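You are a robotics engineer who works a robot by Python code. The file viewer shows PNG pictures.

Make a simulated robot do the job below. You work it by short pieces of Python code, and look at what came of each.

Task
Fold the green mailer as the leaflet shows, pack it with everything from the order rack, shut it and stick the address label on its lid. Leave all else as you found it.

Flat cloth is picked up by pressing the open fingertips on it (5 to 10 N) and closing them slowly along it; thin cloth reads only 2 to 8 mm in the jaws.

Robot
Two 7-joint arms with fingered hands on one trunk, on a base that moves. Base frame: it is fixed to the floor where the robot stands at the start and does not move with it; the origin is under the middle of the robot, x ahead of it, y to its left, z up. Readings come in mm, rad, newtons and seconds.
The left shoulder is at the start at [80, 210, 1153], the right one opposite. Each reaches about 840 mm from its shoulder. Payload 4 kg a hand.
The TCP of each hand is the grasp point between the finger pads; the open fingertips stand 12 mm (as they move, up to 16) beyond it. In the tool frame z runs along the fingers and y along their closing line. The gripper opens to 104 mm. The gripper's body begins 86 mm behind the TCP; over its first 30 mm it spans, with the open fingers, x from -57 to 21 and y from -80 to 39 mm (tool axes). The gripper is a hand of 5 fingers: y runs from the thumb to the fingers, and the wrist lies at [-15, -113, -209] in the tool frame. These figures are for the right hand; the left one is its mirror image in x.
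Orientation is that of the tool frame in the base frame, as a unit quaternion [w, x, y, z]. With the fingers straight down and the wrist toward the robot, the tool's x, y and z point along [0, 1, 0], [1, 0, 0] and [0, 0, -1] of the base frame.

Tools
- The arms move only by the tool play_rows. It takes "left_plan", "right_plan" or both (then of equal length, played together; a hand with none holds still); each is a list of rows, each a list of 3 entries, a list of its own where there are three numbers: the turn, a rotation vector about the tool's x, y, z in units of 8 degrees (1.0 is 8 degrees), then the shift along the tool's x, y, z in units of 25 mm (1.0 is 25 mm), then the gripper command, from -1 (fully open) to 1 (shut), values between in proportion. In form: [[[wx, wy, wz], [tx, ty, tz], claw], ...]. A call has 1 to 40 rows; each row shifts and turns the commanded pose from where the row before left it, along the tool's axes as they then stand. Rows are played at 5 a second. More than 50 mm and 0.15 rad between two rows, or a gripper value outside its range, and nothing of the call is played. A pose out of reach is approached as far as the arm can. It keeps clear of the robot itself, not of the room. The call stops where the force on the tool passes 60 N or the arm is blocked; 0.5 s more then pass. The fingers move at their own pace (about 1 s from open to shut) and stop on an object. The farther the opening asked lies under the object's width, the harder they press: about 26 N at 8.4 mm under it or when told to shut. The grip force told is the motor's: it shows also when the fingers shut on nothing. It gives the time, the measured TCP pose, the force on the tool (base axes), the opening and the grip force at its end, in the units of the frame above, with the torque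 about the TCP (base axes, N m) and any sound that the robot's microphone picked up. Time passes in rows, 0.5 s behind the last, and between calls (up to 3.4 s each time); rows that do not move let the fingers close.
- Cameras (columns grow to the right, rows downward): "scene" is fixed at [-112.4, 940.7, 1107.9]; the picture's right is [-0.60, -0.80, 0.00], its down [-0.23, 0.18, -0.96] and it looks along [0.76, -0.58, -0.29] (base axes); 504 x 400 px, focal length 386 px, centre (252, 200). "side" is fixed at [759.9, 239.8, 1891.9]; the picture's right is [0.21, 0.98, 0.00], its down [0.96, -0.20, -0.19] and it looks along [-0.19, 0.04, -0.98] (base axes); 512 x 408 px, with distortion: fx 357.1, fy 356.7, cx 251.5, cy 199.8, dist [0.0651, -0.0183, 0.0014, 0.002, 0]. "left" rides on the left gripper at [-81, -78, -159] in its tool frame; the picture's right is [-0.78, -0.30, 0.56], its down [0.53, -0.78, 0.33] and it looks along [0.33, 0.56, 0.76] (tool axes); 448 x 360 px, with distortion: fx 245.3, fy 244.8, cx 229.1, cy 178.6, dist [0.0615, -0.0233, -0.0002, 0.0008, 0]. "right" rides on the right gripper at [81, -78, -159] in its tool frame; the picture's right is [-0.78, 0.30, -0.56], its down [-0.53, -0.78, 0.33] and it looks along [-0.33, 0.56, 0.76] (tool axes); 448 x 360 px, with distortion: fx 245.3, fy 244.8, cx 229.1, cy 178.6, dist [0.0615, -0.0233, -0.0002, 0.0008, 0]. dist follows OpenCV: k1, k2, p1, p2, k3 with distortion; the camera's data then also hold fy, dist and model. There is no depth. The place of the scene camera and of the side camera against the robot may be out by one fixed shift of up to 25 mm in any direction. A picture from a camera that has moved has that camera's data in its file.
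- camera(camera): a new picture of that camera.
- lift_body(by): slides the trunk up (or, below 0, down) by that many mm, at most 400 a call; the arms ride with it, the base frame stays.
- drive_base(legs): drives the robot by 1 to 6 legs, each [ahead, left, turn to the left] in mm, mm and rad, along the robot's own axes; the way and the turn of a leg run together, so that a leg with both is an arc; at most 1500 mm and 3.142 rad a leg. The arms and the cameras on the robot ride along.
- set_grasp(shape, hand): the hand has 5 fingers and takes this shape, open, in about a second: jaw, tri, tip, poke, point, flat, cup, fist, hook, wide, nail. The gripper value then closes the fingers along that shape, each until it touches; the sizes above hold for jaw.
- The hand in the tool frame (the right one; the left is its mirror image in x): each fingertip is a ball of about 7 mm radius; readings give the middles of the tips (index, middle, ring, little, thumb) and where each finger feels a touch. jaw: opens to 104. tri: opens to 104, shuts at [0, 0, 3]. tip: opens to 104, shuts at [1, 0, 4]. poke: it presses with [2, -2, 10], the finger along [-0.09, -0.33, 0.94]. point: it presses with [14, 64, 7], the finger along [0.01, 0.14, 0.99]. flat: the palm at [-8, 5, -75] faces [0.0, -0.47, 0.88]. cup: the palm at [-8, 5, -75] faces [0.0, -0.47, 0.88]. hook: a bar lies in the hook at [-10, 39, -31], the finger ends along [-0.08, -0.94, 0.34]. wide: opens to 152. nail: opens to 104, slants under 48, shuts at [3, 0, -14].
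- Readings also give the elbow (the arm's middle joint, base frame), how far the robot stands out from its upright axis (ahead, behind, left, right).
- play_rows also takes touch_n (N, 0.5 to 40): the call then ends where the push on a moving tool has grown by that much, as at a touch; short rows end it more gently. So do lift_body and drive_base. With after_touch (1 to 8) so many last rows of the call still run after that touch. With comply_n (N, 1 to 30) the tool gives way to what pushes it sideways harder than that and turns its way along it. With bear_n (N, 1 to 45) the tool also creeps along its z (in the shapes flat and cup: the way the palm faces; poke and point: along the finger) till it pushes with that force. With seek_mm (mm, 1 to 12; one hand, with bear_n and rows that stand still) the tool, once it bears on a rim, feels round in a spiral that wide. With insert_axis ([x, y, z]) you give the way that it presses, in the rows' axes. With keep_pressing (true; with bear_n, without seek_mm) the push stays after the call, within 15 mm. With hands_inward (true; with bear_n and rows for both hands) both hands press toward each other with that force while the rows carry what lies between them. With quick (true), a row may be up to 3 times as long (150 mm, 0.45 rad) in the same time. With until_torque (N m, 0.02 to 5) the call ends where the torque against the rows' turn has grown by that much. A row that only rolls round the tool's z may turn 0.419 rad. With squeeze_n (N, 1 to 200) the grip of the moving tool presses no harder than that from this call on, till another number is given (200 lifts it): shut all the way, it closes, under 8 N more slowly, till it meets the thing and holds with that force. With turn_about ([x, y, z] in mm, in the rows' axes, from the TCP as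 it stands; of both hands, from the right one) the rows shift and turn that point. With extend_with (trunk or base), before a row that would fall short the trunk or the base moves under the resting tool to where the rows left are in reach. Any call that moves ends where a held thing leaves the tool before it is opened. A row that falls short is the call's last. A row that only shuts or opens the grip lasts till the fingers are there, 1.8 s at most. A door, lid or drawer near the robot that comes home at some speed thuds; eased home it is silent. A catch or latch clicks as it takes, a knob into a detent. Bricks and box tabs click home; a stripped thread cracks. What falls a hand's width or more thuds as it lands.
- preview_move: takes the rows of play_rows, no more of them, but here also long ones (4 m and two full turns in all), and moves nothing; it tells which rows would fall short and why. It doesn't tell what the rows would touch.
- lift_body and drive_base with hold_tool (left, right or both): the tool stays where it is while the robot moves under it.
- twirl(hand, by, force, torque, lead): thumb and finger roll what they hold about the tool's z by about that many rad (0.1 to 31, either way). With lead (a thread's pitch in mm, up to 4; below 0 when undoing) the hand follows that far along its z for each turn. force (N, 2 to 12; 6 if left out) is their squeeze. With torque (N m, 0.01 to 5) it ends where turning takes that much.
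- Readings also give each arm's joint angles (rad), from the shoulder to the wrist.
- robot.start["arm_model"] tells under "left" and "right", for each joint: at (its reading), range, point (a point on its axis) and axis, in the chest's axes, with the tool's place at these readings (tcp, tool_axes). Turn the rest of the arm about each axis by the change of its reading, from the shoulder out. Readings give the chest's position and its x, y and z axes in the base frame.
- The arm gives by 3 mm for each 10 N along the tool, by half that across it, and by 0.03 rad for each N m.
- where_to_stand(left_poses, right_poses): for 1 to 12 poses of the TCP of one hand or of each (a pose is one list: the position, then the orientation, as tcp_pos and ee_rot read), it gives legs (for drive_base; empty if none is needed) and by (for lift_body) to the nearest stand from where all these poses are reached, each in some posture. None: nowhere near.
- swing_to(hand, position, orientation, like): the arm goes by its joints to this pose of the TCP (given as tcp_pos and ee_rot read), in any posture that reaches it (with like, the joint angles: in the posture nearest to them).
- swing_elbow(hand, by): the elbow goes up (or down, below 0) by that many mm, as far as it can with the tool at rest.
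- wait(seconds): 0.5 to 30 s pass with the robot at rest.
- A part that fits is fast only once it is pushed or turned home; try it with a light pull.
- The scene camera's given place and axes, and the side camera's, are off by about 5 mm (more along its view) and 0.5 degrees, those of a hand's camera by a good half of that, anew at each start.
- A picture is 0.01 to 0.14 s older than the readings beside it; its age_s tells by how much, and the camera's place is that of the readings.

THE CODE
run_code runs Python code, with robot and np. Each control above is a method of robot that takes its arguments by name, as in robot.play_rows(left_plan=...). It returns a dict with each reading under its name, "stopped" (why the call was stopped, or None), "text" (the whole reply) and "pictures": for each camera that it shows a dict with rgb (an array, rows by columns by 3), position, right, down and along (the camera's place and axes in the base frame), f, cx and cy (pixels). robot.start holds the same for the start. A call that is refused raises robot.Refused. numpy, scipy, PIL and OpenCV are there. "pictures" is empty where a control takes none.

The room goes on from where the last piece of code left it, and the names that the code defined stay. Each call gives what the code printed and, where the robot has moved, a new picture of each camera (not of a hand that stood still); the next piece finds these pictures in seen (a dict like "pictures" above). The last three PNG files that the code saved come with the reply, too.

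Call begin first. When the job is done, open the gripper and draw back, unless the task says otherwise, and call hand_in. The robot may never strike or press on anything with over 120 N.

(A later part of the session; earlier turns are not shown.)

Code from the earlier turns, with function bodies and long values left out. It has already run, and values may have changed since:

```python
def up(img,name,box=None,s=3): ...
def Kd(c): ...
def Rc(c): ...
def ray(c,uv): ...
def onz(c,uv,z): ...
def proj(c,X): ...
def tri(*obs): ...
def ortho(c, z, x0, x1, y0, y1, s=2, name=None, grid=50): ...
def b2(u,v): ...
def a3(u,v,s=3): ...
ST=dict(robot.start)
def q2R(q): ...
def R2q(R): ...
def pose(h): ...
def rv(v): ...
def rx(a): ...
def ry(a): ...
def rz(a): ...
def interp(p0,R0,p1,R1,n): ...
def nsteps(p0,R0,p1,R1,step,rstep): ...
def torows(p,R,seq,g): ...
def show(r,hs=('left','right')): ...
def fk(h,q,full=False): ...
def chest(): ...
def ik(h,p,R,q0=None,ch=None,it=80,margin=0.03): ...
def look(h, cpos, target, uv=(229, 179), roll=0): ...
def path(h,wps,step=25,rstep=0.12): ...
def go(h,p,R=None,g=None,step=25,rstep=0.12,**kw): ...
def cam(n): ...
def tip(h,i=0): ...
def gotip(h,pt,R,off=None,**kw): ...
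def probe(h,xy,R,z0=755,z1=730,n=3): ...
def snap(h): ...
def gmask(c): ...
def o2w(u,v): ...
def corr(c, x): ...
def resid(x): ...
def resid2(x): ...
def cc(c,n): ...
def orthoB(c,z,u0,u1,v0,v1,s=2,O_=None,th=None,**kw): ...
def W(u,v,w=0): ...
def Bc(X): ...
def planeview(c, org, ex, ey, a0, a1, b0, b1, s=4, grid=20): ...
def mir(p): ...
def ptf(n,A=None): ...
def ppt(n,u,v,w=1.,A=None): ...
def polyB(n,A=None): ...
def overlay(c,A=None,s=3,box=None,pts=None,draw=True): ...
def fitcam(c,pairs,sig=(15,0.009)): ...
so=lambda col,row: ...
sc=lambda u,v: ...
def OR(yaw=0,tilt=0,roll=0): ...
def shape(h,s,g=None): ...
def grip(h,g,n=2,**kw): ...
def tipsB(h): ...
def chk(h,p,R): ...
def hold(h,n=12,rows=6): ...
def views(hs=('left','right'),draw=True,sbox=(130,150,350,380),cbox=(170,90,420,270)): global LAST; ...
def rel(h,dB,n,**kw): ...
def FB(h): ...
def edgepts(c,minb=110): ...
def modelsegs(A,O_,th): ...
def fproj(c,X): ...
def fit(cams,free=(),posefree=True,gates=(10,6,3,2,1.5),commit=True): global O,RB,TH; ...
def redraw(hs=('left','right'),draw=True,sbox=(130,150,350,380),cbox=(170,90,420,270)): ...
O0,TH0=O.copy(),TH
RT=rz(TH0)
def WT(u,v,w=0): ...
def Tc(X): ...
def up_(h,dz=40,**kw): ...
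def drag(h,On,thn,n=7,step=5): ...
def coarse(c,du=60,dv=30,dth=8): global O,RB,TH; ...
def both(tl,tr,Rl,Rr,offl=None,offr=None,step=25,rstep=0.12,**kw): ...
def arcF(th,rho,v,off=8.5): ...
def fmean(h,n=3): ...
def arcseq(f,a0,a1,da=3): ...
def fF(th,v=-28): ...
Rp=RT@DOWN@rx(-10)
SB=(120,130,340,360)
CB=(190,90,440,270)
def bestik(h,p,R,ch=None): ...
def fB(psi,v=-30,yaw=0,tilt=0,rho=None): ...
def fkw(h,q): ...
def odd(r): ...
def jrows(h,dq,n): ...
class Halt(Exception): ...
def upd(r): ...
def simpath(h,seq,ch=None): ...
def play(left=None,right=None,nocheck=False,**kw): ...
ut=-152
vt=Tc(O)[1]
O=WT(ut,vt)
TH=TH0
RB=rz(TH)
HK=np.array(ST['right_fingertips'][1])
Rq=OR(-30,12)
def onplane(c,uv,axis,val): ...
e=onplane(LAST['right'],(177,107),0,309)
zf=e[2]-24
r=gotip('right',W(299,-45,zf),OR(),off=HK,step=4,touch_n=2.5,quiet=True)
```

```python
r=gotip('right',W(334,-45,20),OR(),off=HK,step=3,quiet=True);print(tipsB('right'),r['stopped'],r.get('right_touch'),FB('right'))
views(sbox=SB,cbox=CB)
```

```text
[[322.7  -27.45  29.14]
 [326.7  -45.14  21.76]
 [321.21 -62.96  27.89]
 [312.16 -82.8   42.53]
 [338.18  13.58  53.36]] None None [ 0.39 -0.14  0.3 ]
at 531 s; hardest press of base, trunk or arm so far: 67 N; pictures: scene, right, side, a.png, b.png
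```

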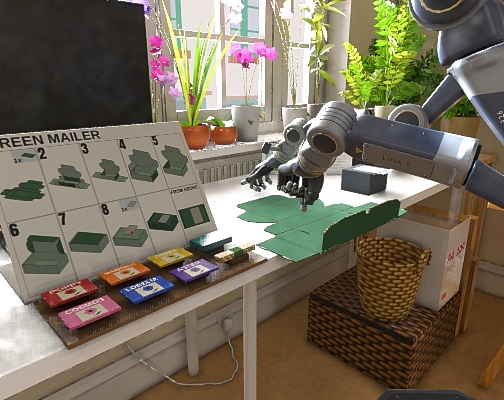

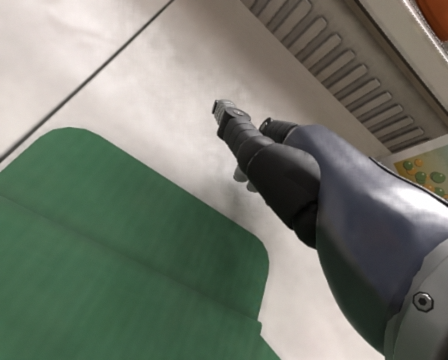

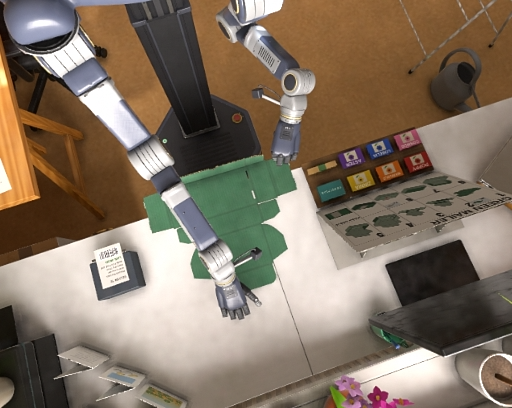

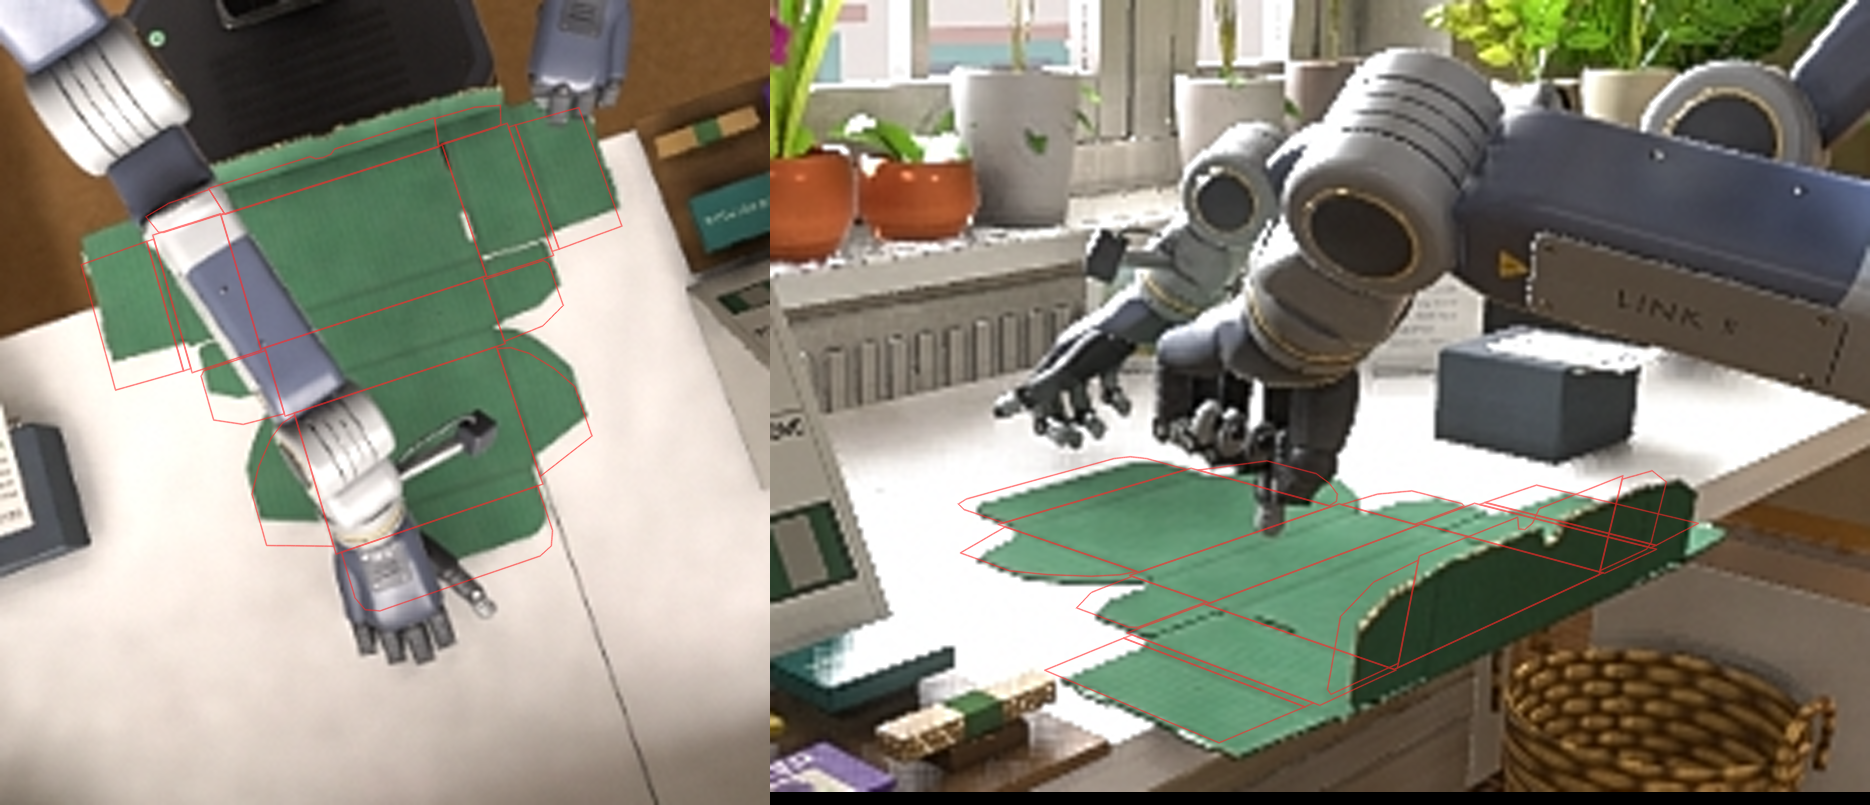

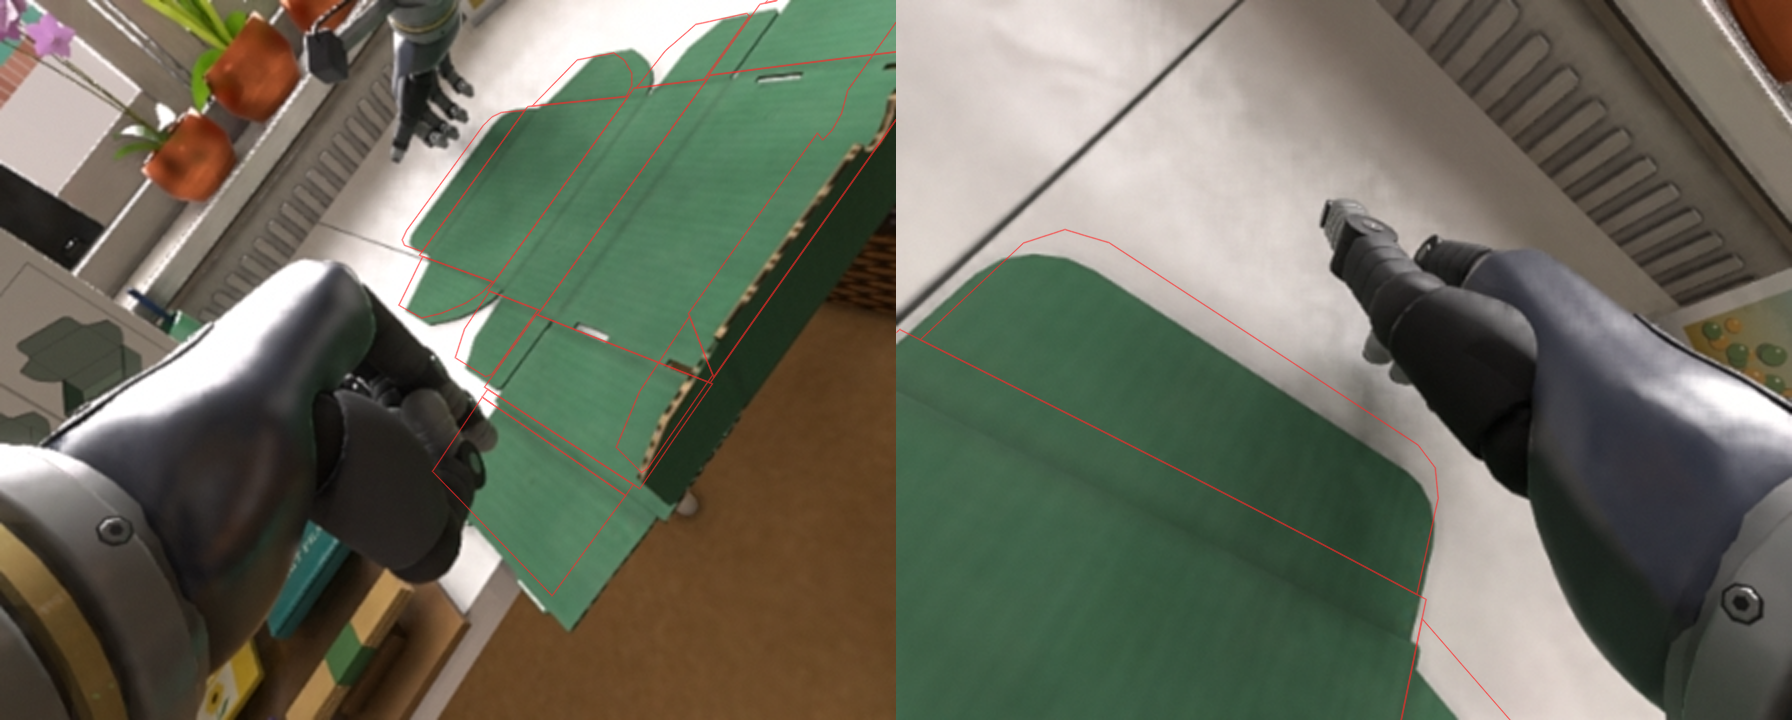

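```python
def refit(free=(),cs=(24,12,5),hs=('left','right'),gates=(10,6,3,2,1.5),draw=True):
    views(hs,draw=False,sbox=SB,cbox=CB)
    if cs: coarse(LAST['side'],*cs)
    fit(list(LAST.values()),free,gates=gates);redraw(hs,sbox=SB,cbox=CB,draw=draw);print('T',Tc(O),TH)
refit(('front',))
up_('right',90)
go('right',W(-20,-200,120),OR(20,5),quiet=True)
shape('right','jaw');shape('right','poke',1)
Rl,Rr=OR(-20,12),OR(20,12)
both(W(-85,205,100),W(-85,-205,100),Rl,Rr,quiet=True)
both(W(-80,205,1),W(-80,-205,1),Rl,Rr,quiet=True,step=10,touch_n=3)
ut=-150;vt=Tc(O)[1]
both(WT(ut-61.5-7,vt+205,1),WT(ut-61.5-7,vt-205,1),Rl,Rr,step=3,quiet=True,touch_n=4);print(Tc(tip('left')),Tc(tip('right')),ST['stopped'])
both(tip('left')+RT@[-8,0,0],tip('right')+RT@[-8,0,0],Rl,Rr,quiet=True)
both(tip('left')+RT@[0,0,100],tip('right')+RT@[0,0,110],Rl,Rr,quiet=True)
O=WT(ut,vt);TH=TH0;RB=rz(TH);refit(('front',),(12,12,3))
```

```text
fit [505.27 205.88   5.64] {'front': 79.1} rms 0.73 [407, 539, 698, 418]
T [-164.84    0.17    0.  ] 5.643377139721488
[-217.13  204.15    2.03] [-217.96 -203.66    1.81] None
fit [527.83 207.81   6.81] {'front': 82.9} rms 0.70 [623, 703, 949, 911]
T [-142.21   -0.66    0.  ] 6.811800320123589
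at 551 s; hardest press of base, trunk or arm so far: 67 N; pictures: scene, right, left, side, a.png, b.png
```

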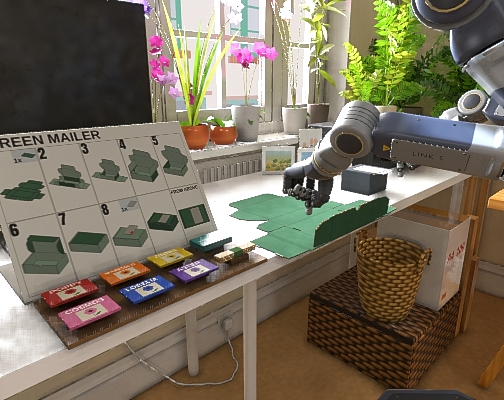

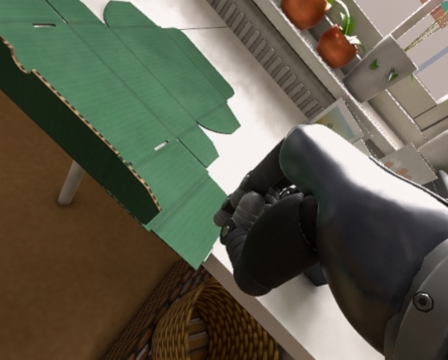

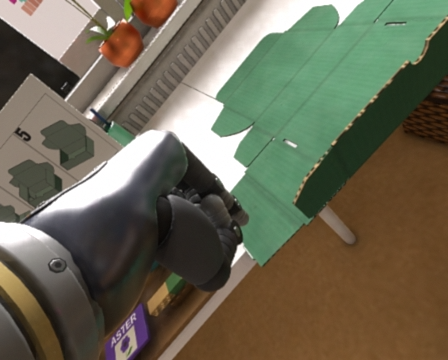

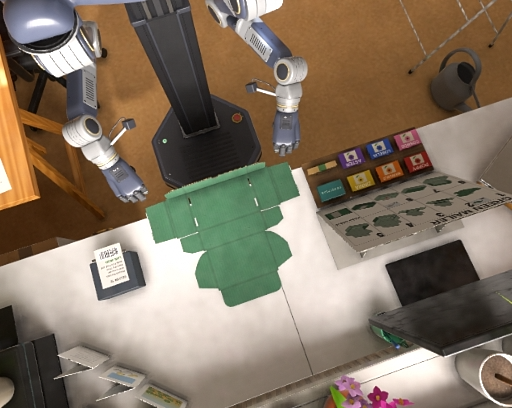

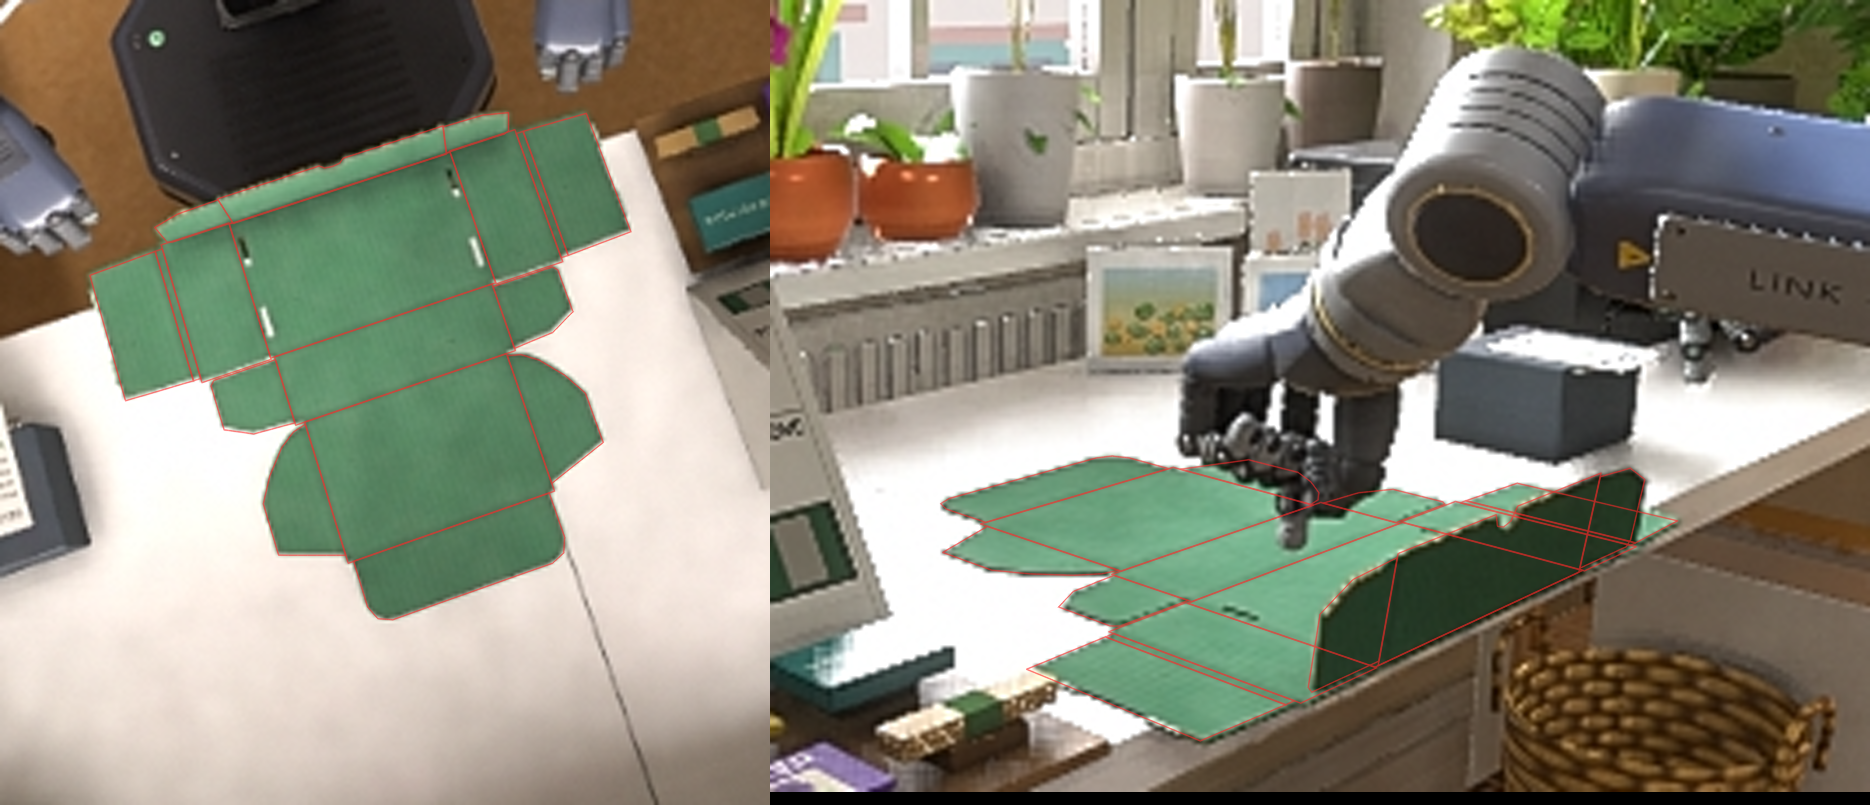

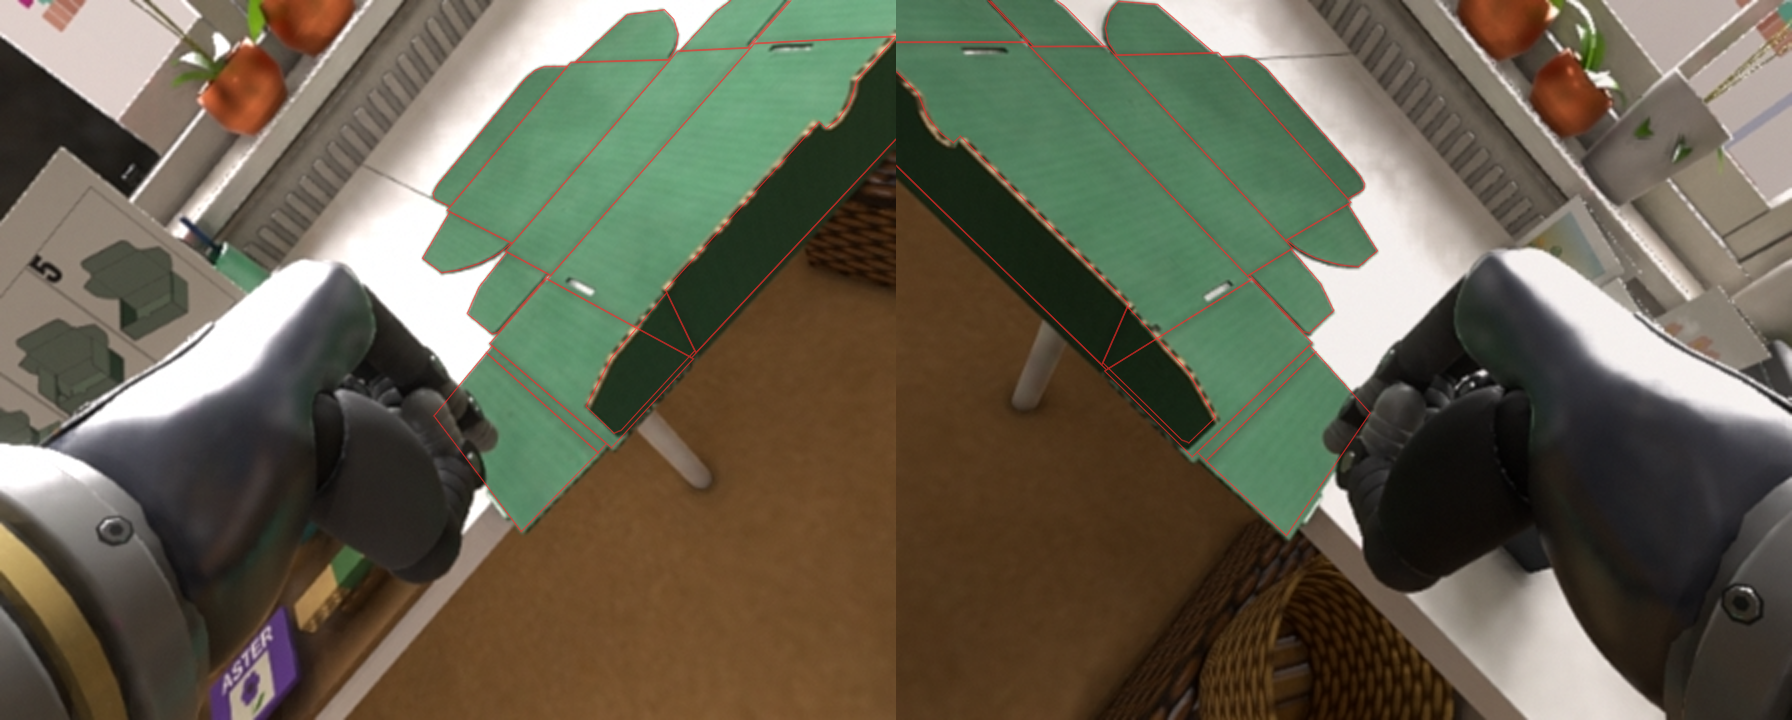

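```python
shape('right','jaw');shape('right','hook');HK=np.array(ST['right_fingertips'][1]);print(HK)
RH=OR(0,0,15);Rq=OR(-30,17)
gotip('left',W(-55,200,100),Rq,quiet=True)
gotip('left',W(-55,200,18),Rq,quiet=True,step=10)
gotip('right',W(250,-100,130),RH,off=HK,quiet=True)
gotip('right',W(334,-40,60),RH,off=HK,quiet=True)
r=gotip('right',W(334,-40,13),RH,off=HK,step=6,touch_n=3,quiet=True);print(tipsB('right'),r['stopped'])
def edge_h():
    c=cc(cam('right'),'right');e=edgepts(c,70);q=np.array([onplane(c,uv,0,311) for uv in e]);ok=(q[:,1]>10)&(q[:,1]<60)&(q[:,2]>-10)&(q[:,2]<90)
    return np.percentile(q[ok,2],[25,50,75]) if ok.any() else None
for z in(9,8,7,6,5,4):
    r=gotip('left',W(-55,200,z),Rq,step=1,quiet=True);e=edge_h();print(tipsB('left')[0],FB('left'),e)
    if e is not None and e[1]>32: break
views(sbox=SB,cbox=CB)
```

```text
[-11.4  40.3  -7.9]
[[328.64 -22.    26.78]
 [331.36 -39.39  16.26]
 [325.35 -57.28  16.25]
 [315.   -78.89  26.3 ]
 [342.87  10.76  62.33]] None
[-53.26 199.07  10.42] [0.58 0.64 1.7 ] [15.79 15.92 16.07]
[-54.27 199.1    9.22] [0.12 0.19 4.4 ] [28.82 28.99 29.15]
[-55.46 199.84   8.81] [-1.14 -1.07  5.9 ] [29.37 29.53 29.68]
[-55.49 199.75   6.52] [-1.49  0.18 10.3 ] [28.5  28.66 28.82]
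[-54.48 199.18   6.87] [-4.07 -0.32 14.1 ] [23.61 23.8  24.01]
[-53.43 198.74   3.81] [-5.01 -2.32 12.6 ] [64.25 64.32 64.39]
at 572 s; hardest press of base, trunk or arm so far: 67 N; pictures: scene, right, left, side, a.png, b.png
```

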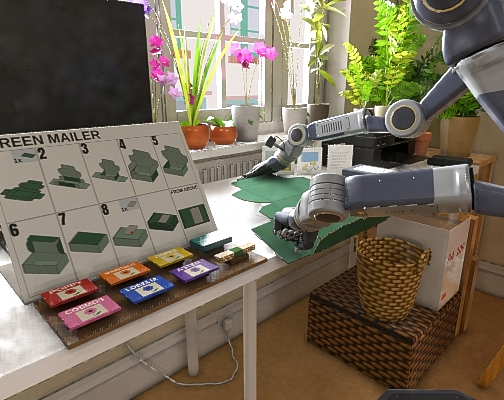

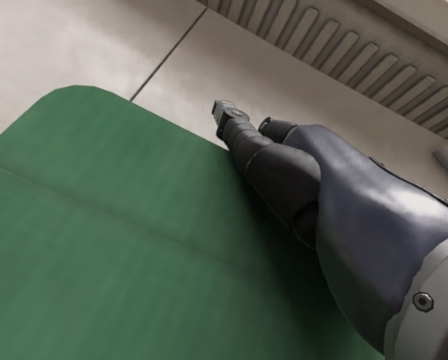

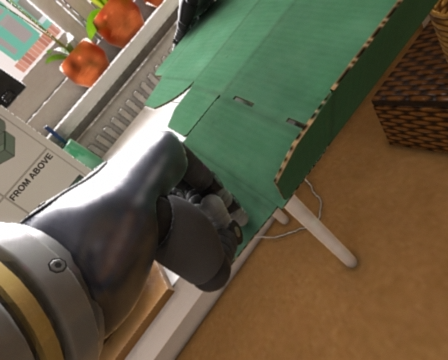

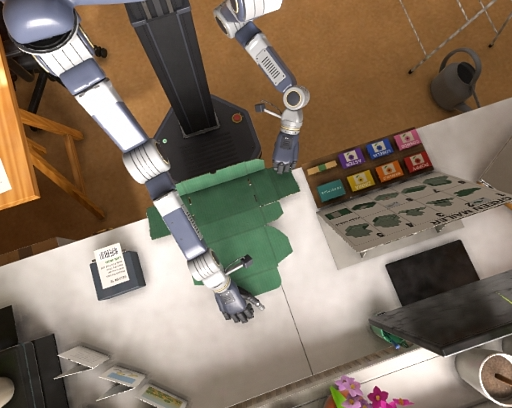

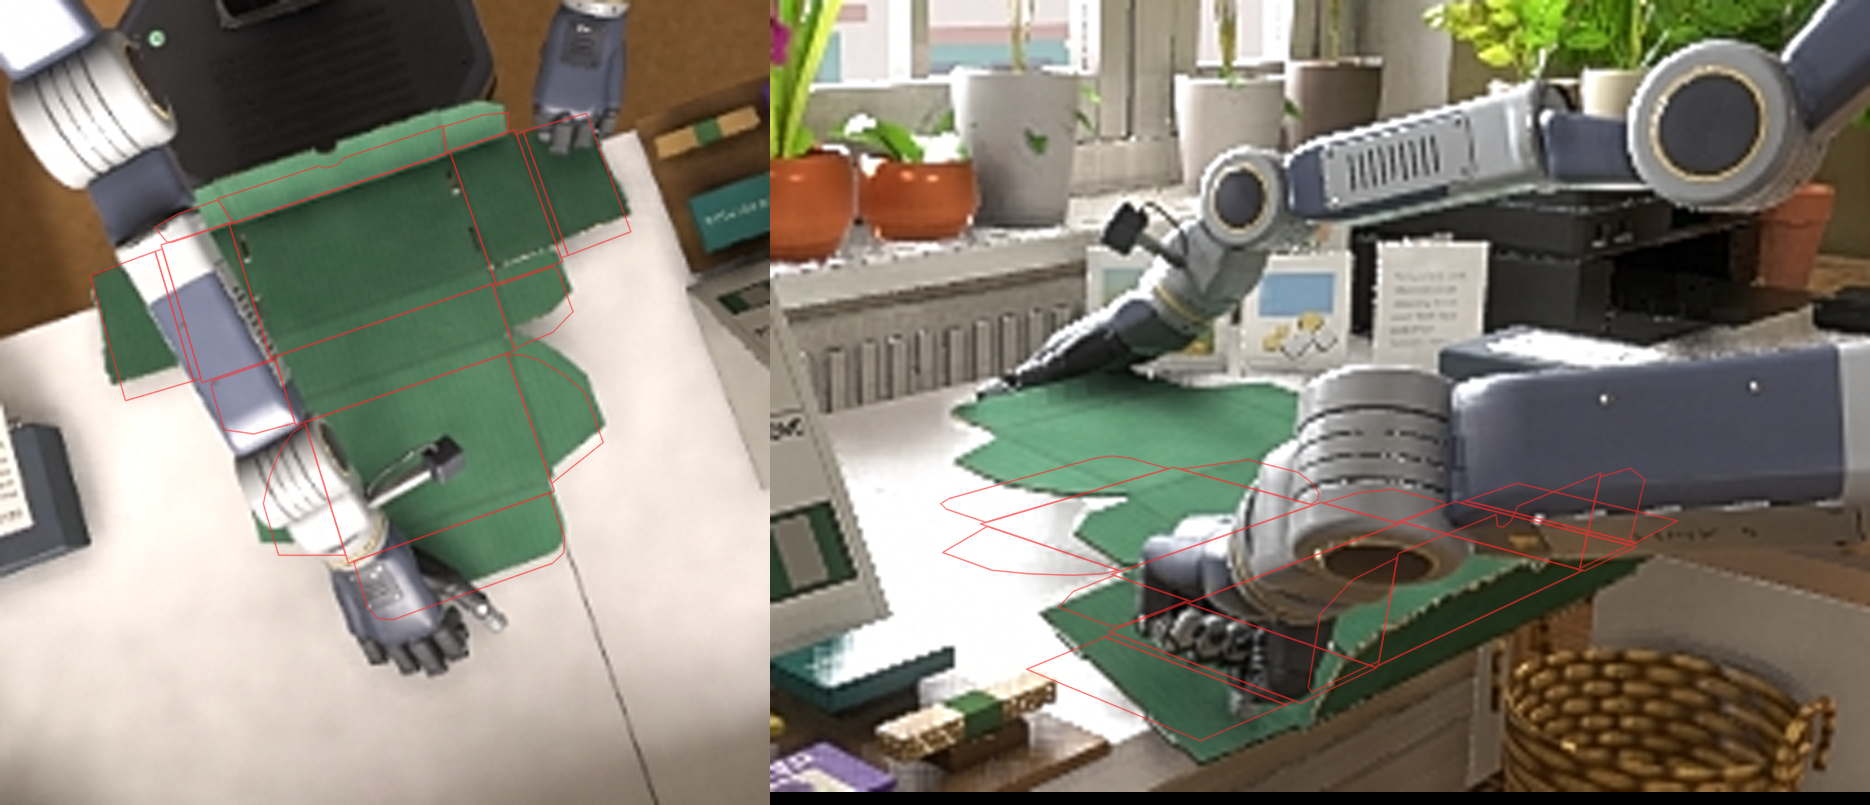

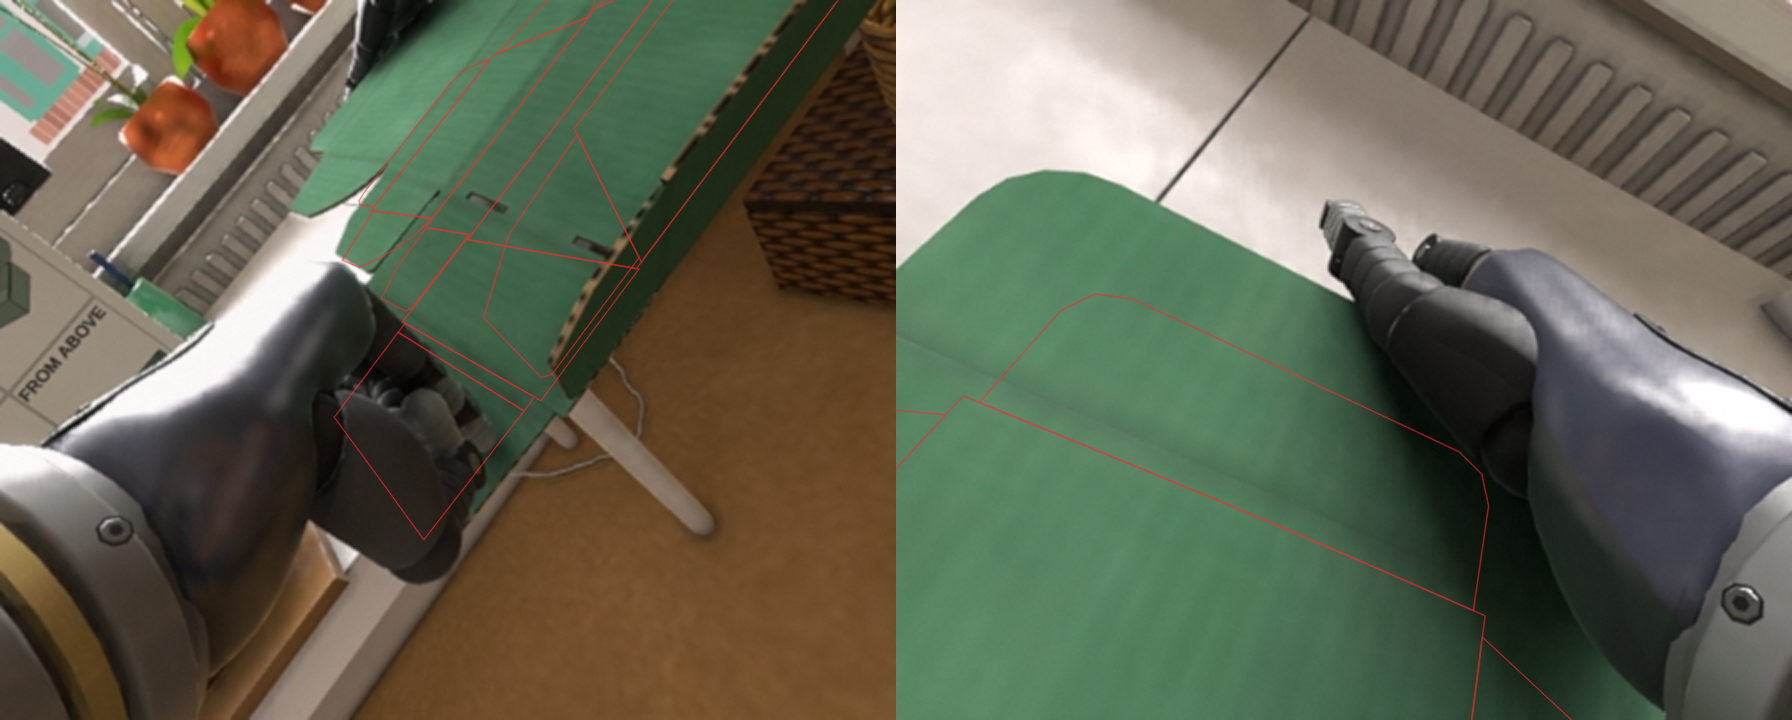

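```python
for i in range(5):
    r=rel('left',[0,0,1.0],2);e=edge_h();print(tipsB('left')[0],FB('left'),e,ST.get('right_touch'))
    if e[1]<54: break
r=gotip('right',W(331,-40,max(14,e[1]-32)),RH,off=HK,step=4,quiet=True)
r=gotip('right',W(299,-40,max(14,e[1]-32)),RH,off=HK,step=3,touch_n=2,quiet=True);print(tipsB('right'),r['stopped'],r.get('right_touch'))
views(sbox=SB,cbox=CB)
```

```text
[-54.83 198.06   3.12] [-3.91 -3.26 10.4 ] [64.4  64.48 64.56] [None, None, None, None, [33.7, 11.2, -55.9]]
[-53.28 198.69   3.91] [-3.15 -2.75 10.3 ] [64.09 64.18 64.25] None
[-58.15 204.71   3.54] [-0.9   1.72  2.6 ] [44.91 47.2  48.48] None
[[295.23 -23.18  27.28]
 [297.89 -40.56  16.75]
 [291.86 -58.45  16.75]
 [282.12 -80.79  27.27]
 [308.7    9.32  62.93]] None [None, None, None, None, [33.6, 8.2, -56.4]]
at 578 s; hardest press of base, trunk or arm so far: 67 N; pictures: scene, right, side, a.png, b.png
```

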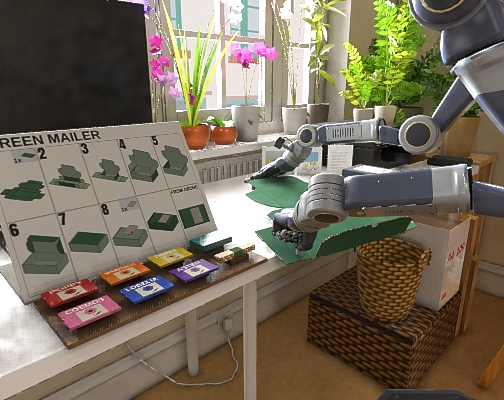

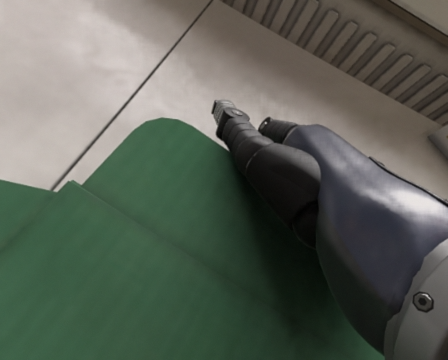

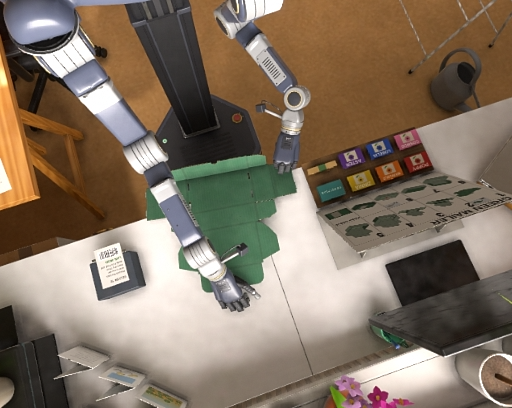

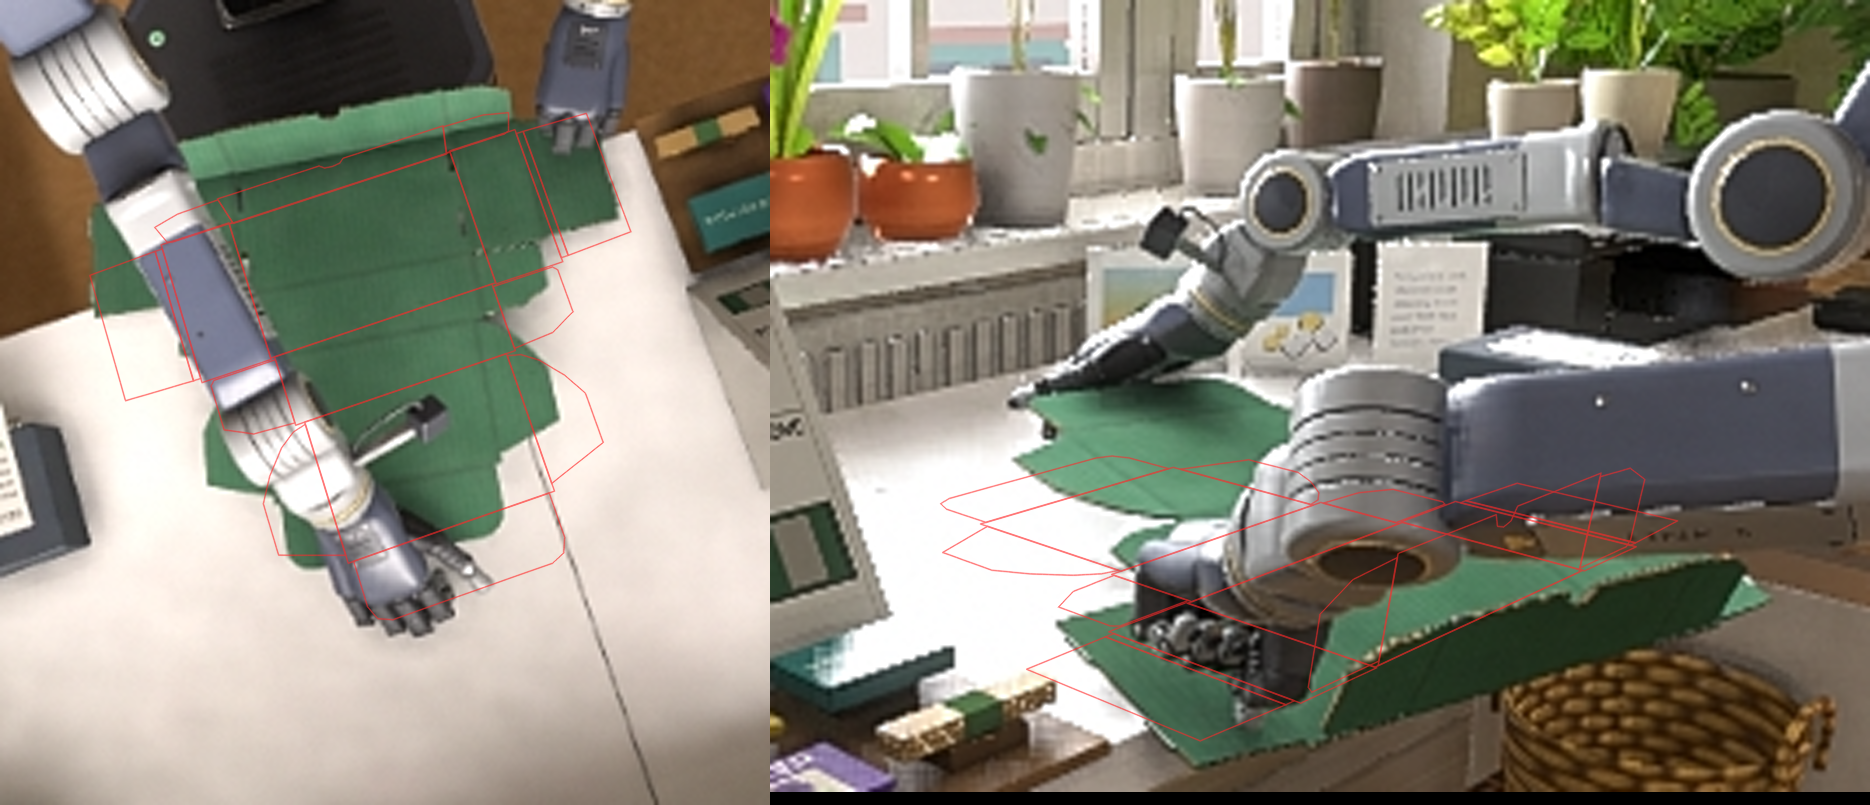

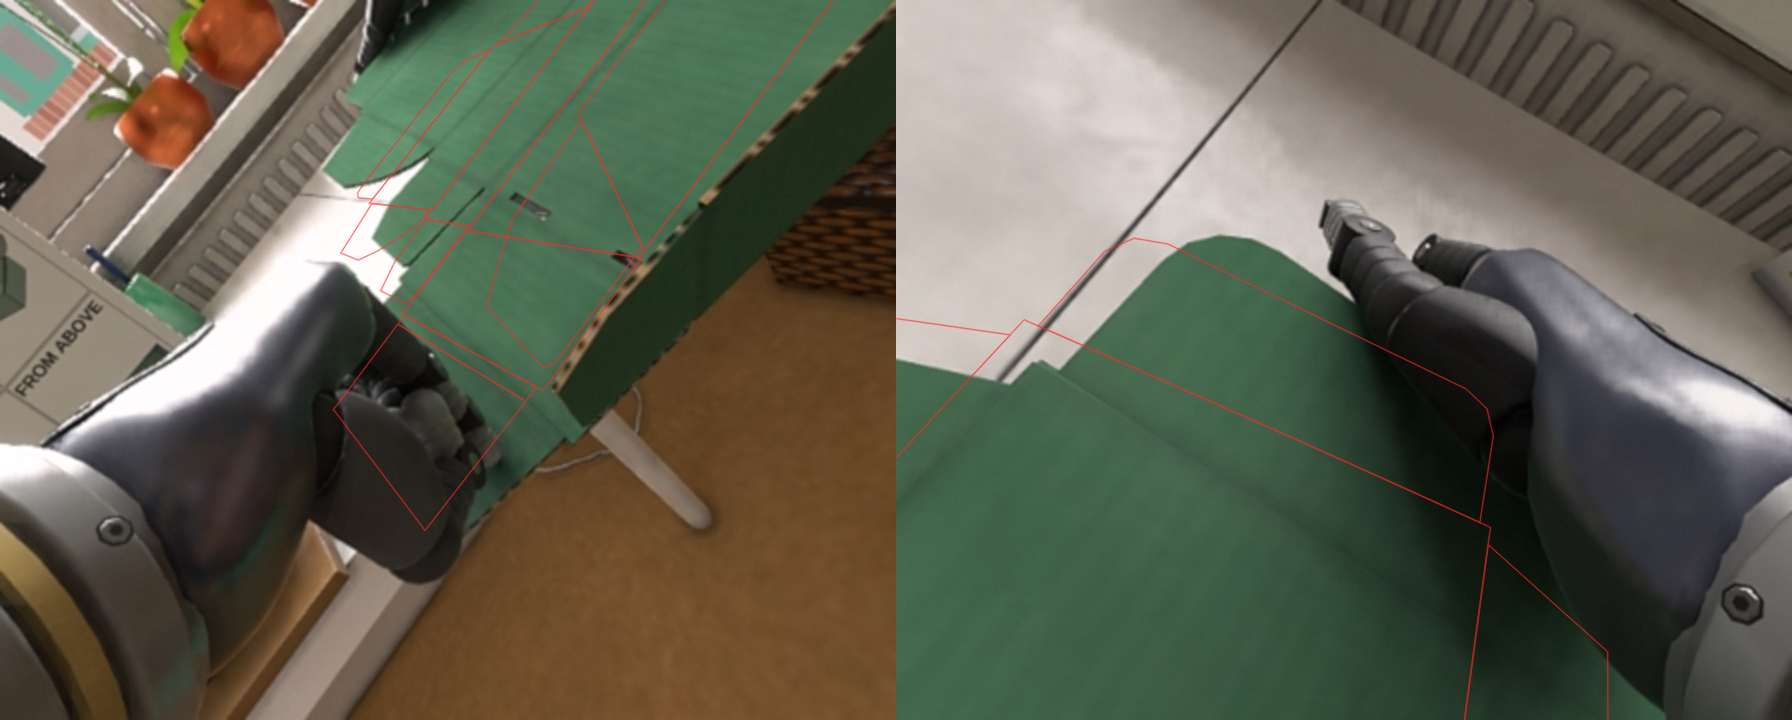

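```python
r=rel('left',[0,0,10],10);print(tipsB('left')[0],FB('left'))
up_('left',90,step=10)
r=rel('right',[30,0,0],4);up_('right',90)
O=WT(-180,-10);TH=-2.;RB=rz(TH)
refit(('front',),(32,24,8))
```

```text
[-55.5  203.69  10.56] [-0.2   0.02 -0.3 ]
fit [491.3  204.15  -1.85] {'front': 78.8} rms 0.72 [402, 479, 739, 402]
T [-178.92    0.15    0.  ] -1.8501659544382387
at 585 s; hardest press of base, trunk or arm so far: 67 N; pictures: scene, right, left, side, a.png, b.png
```

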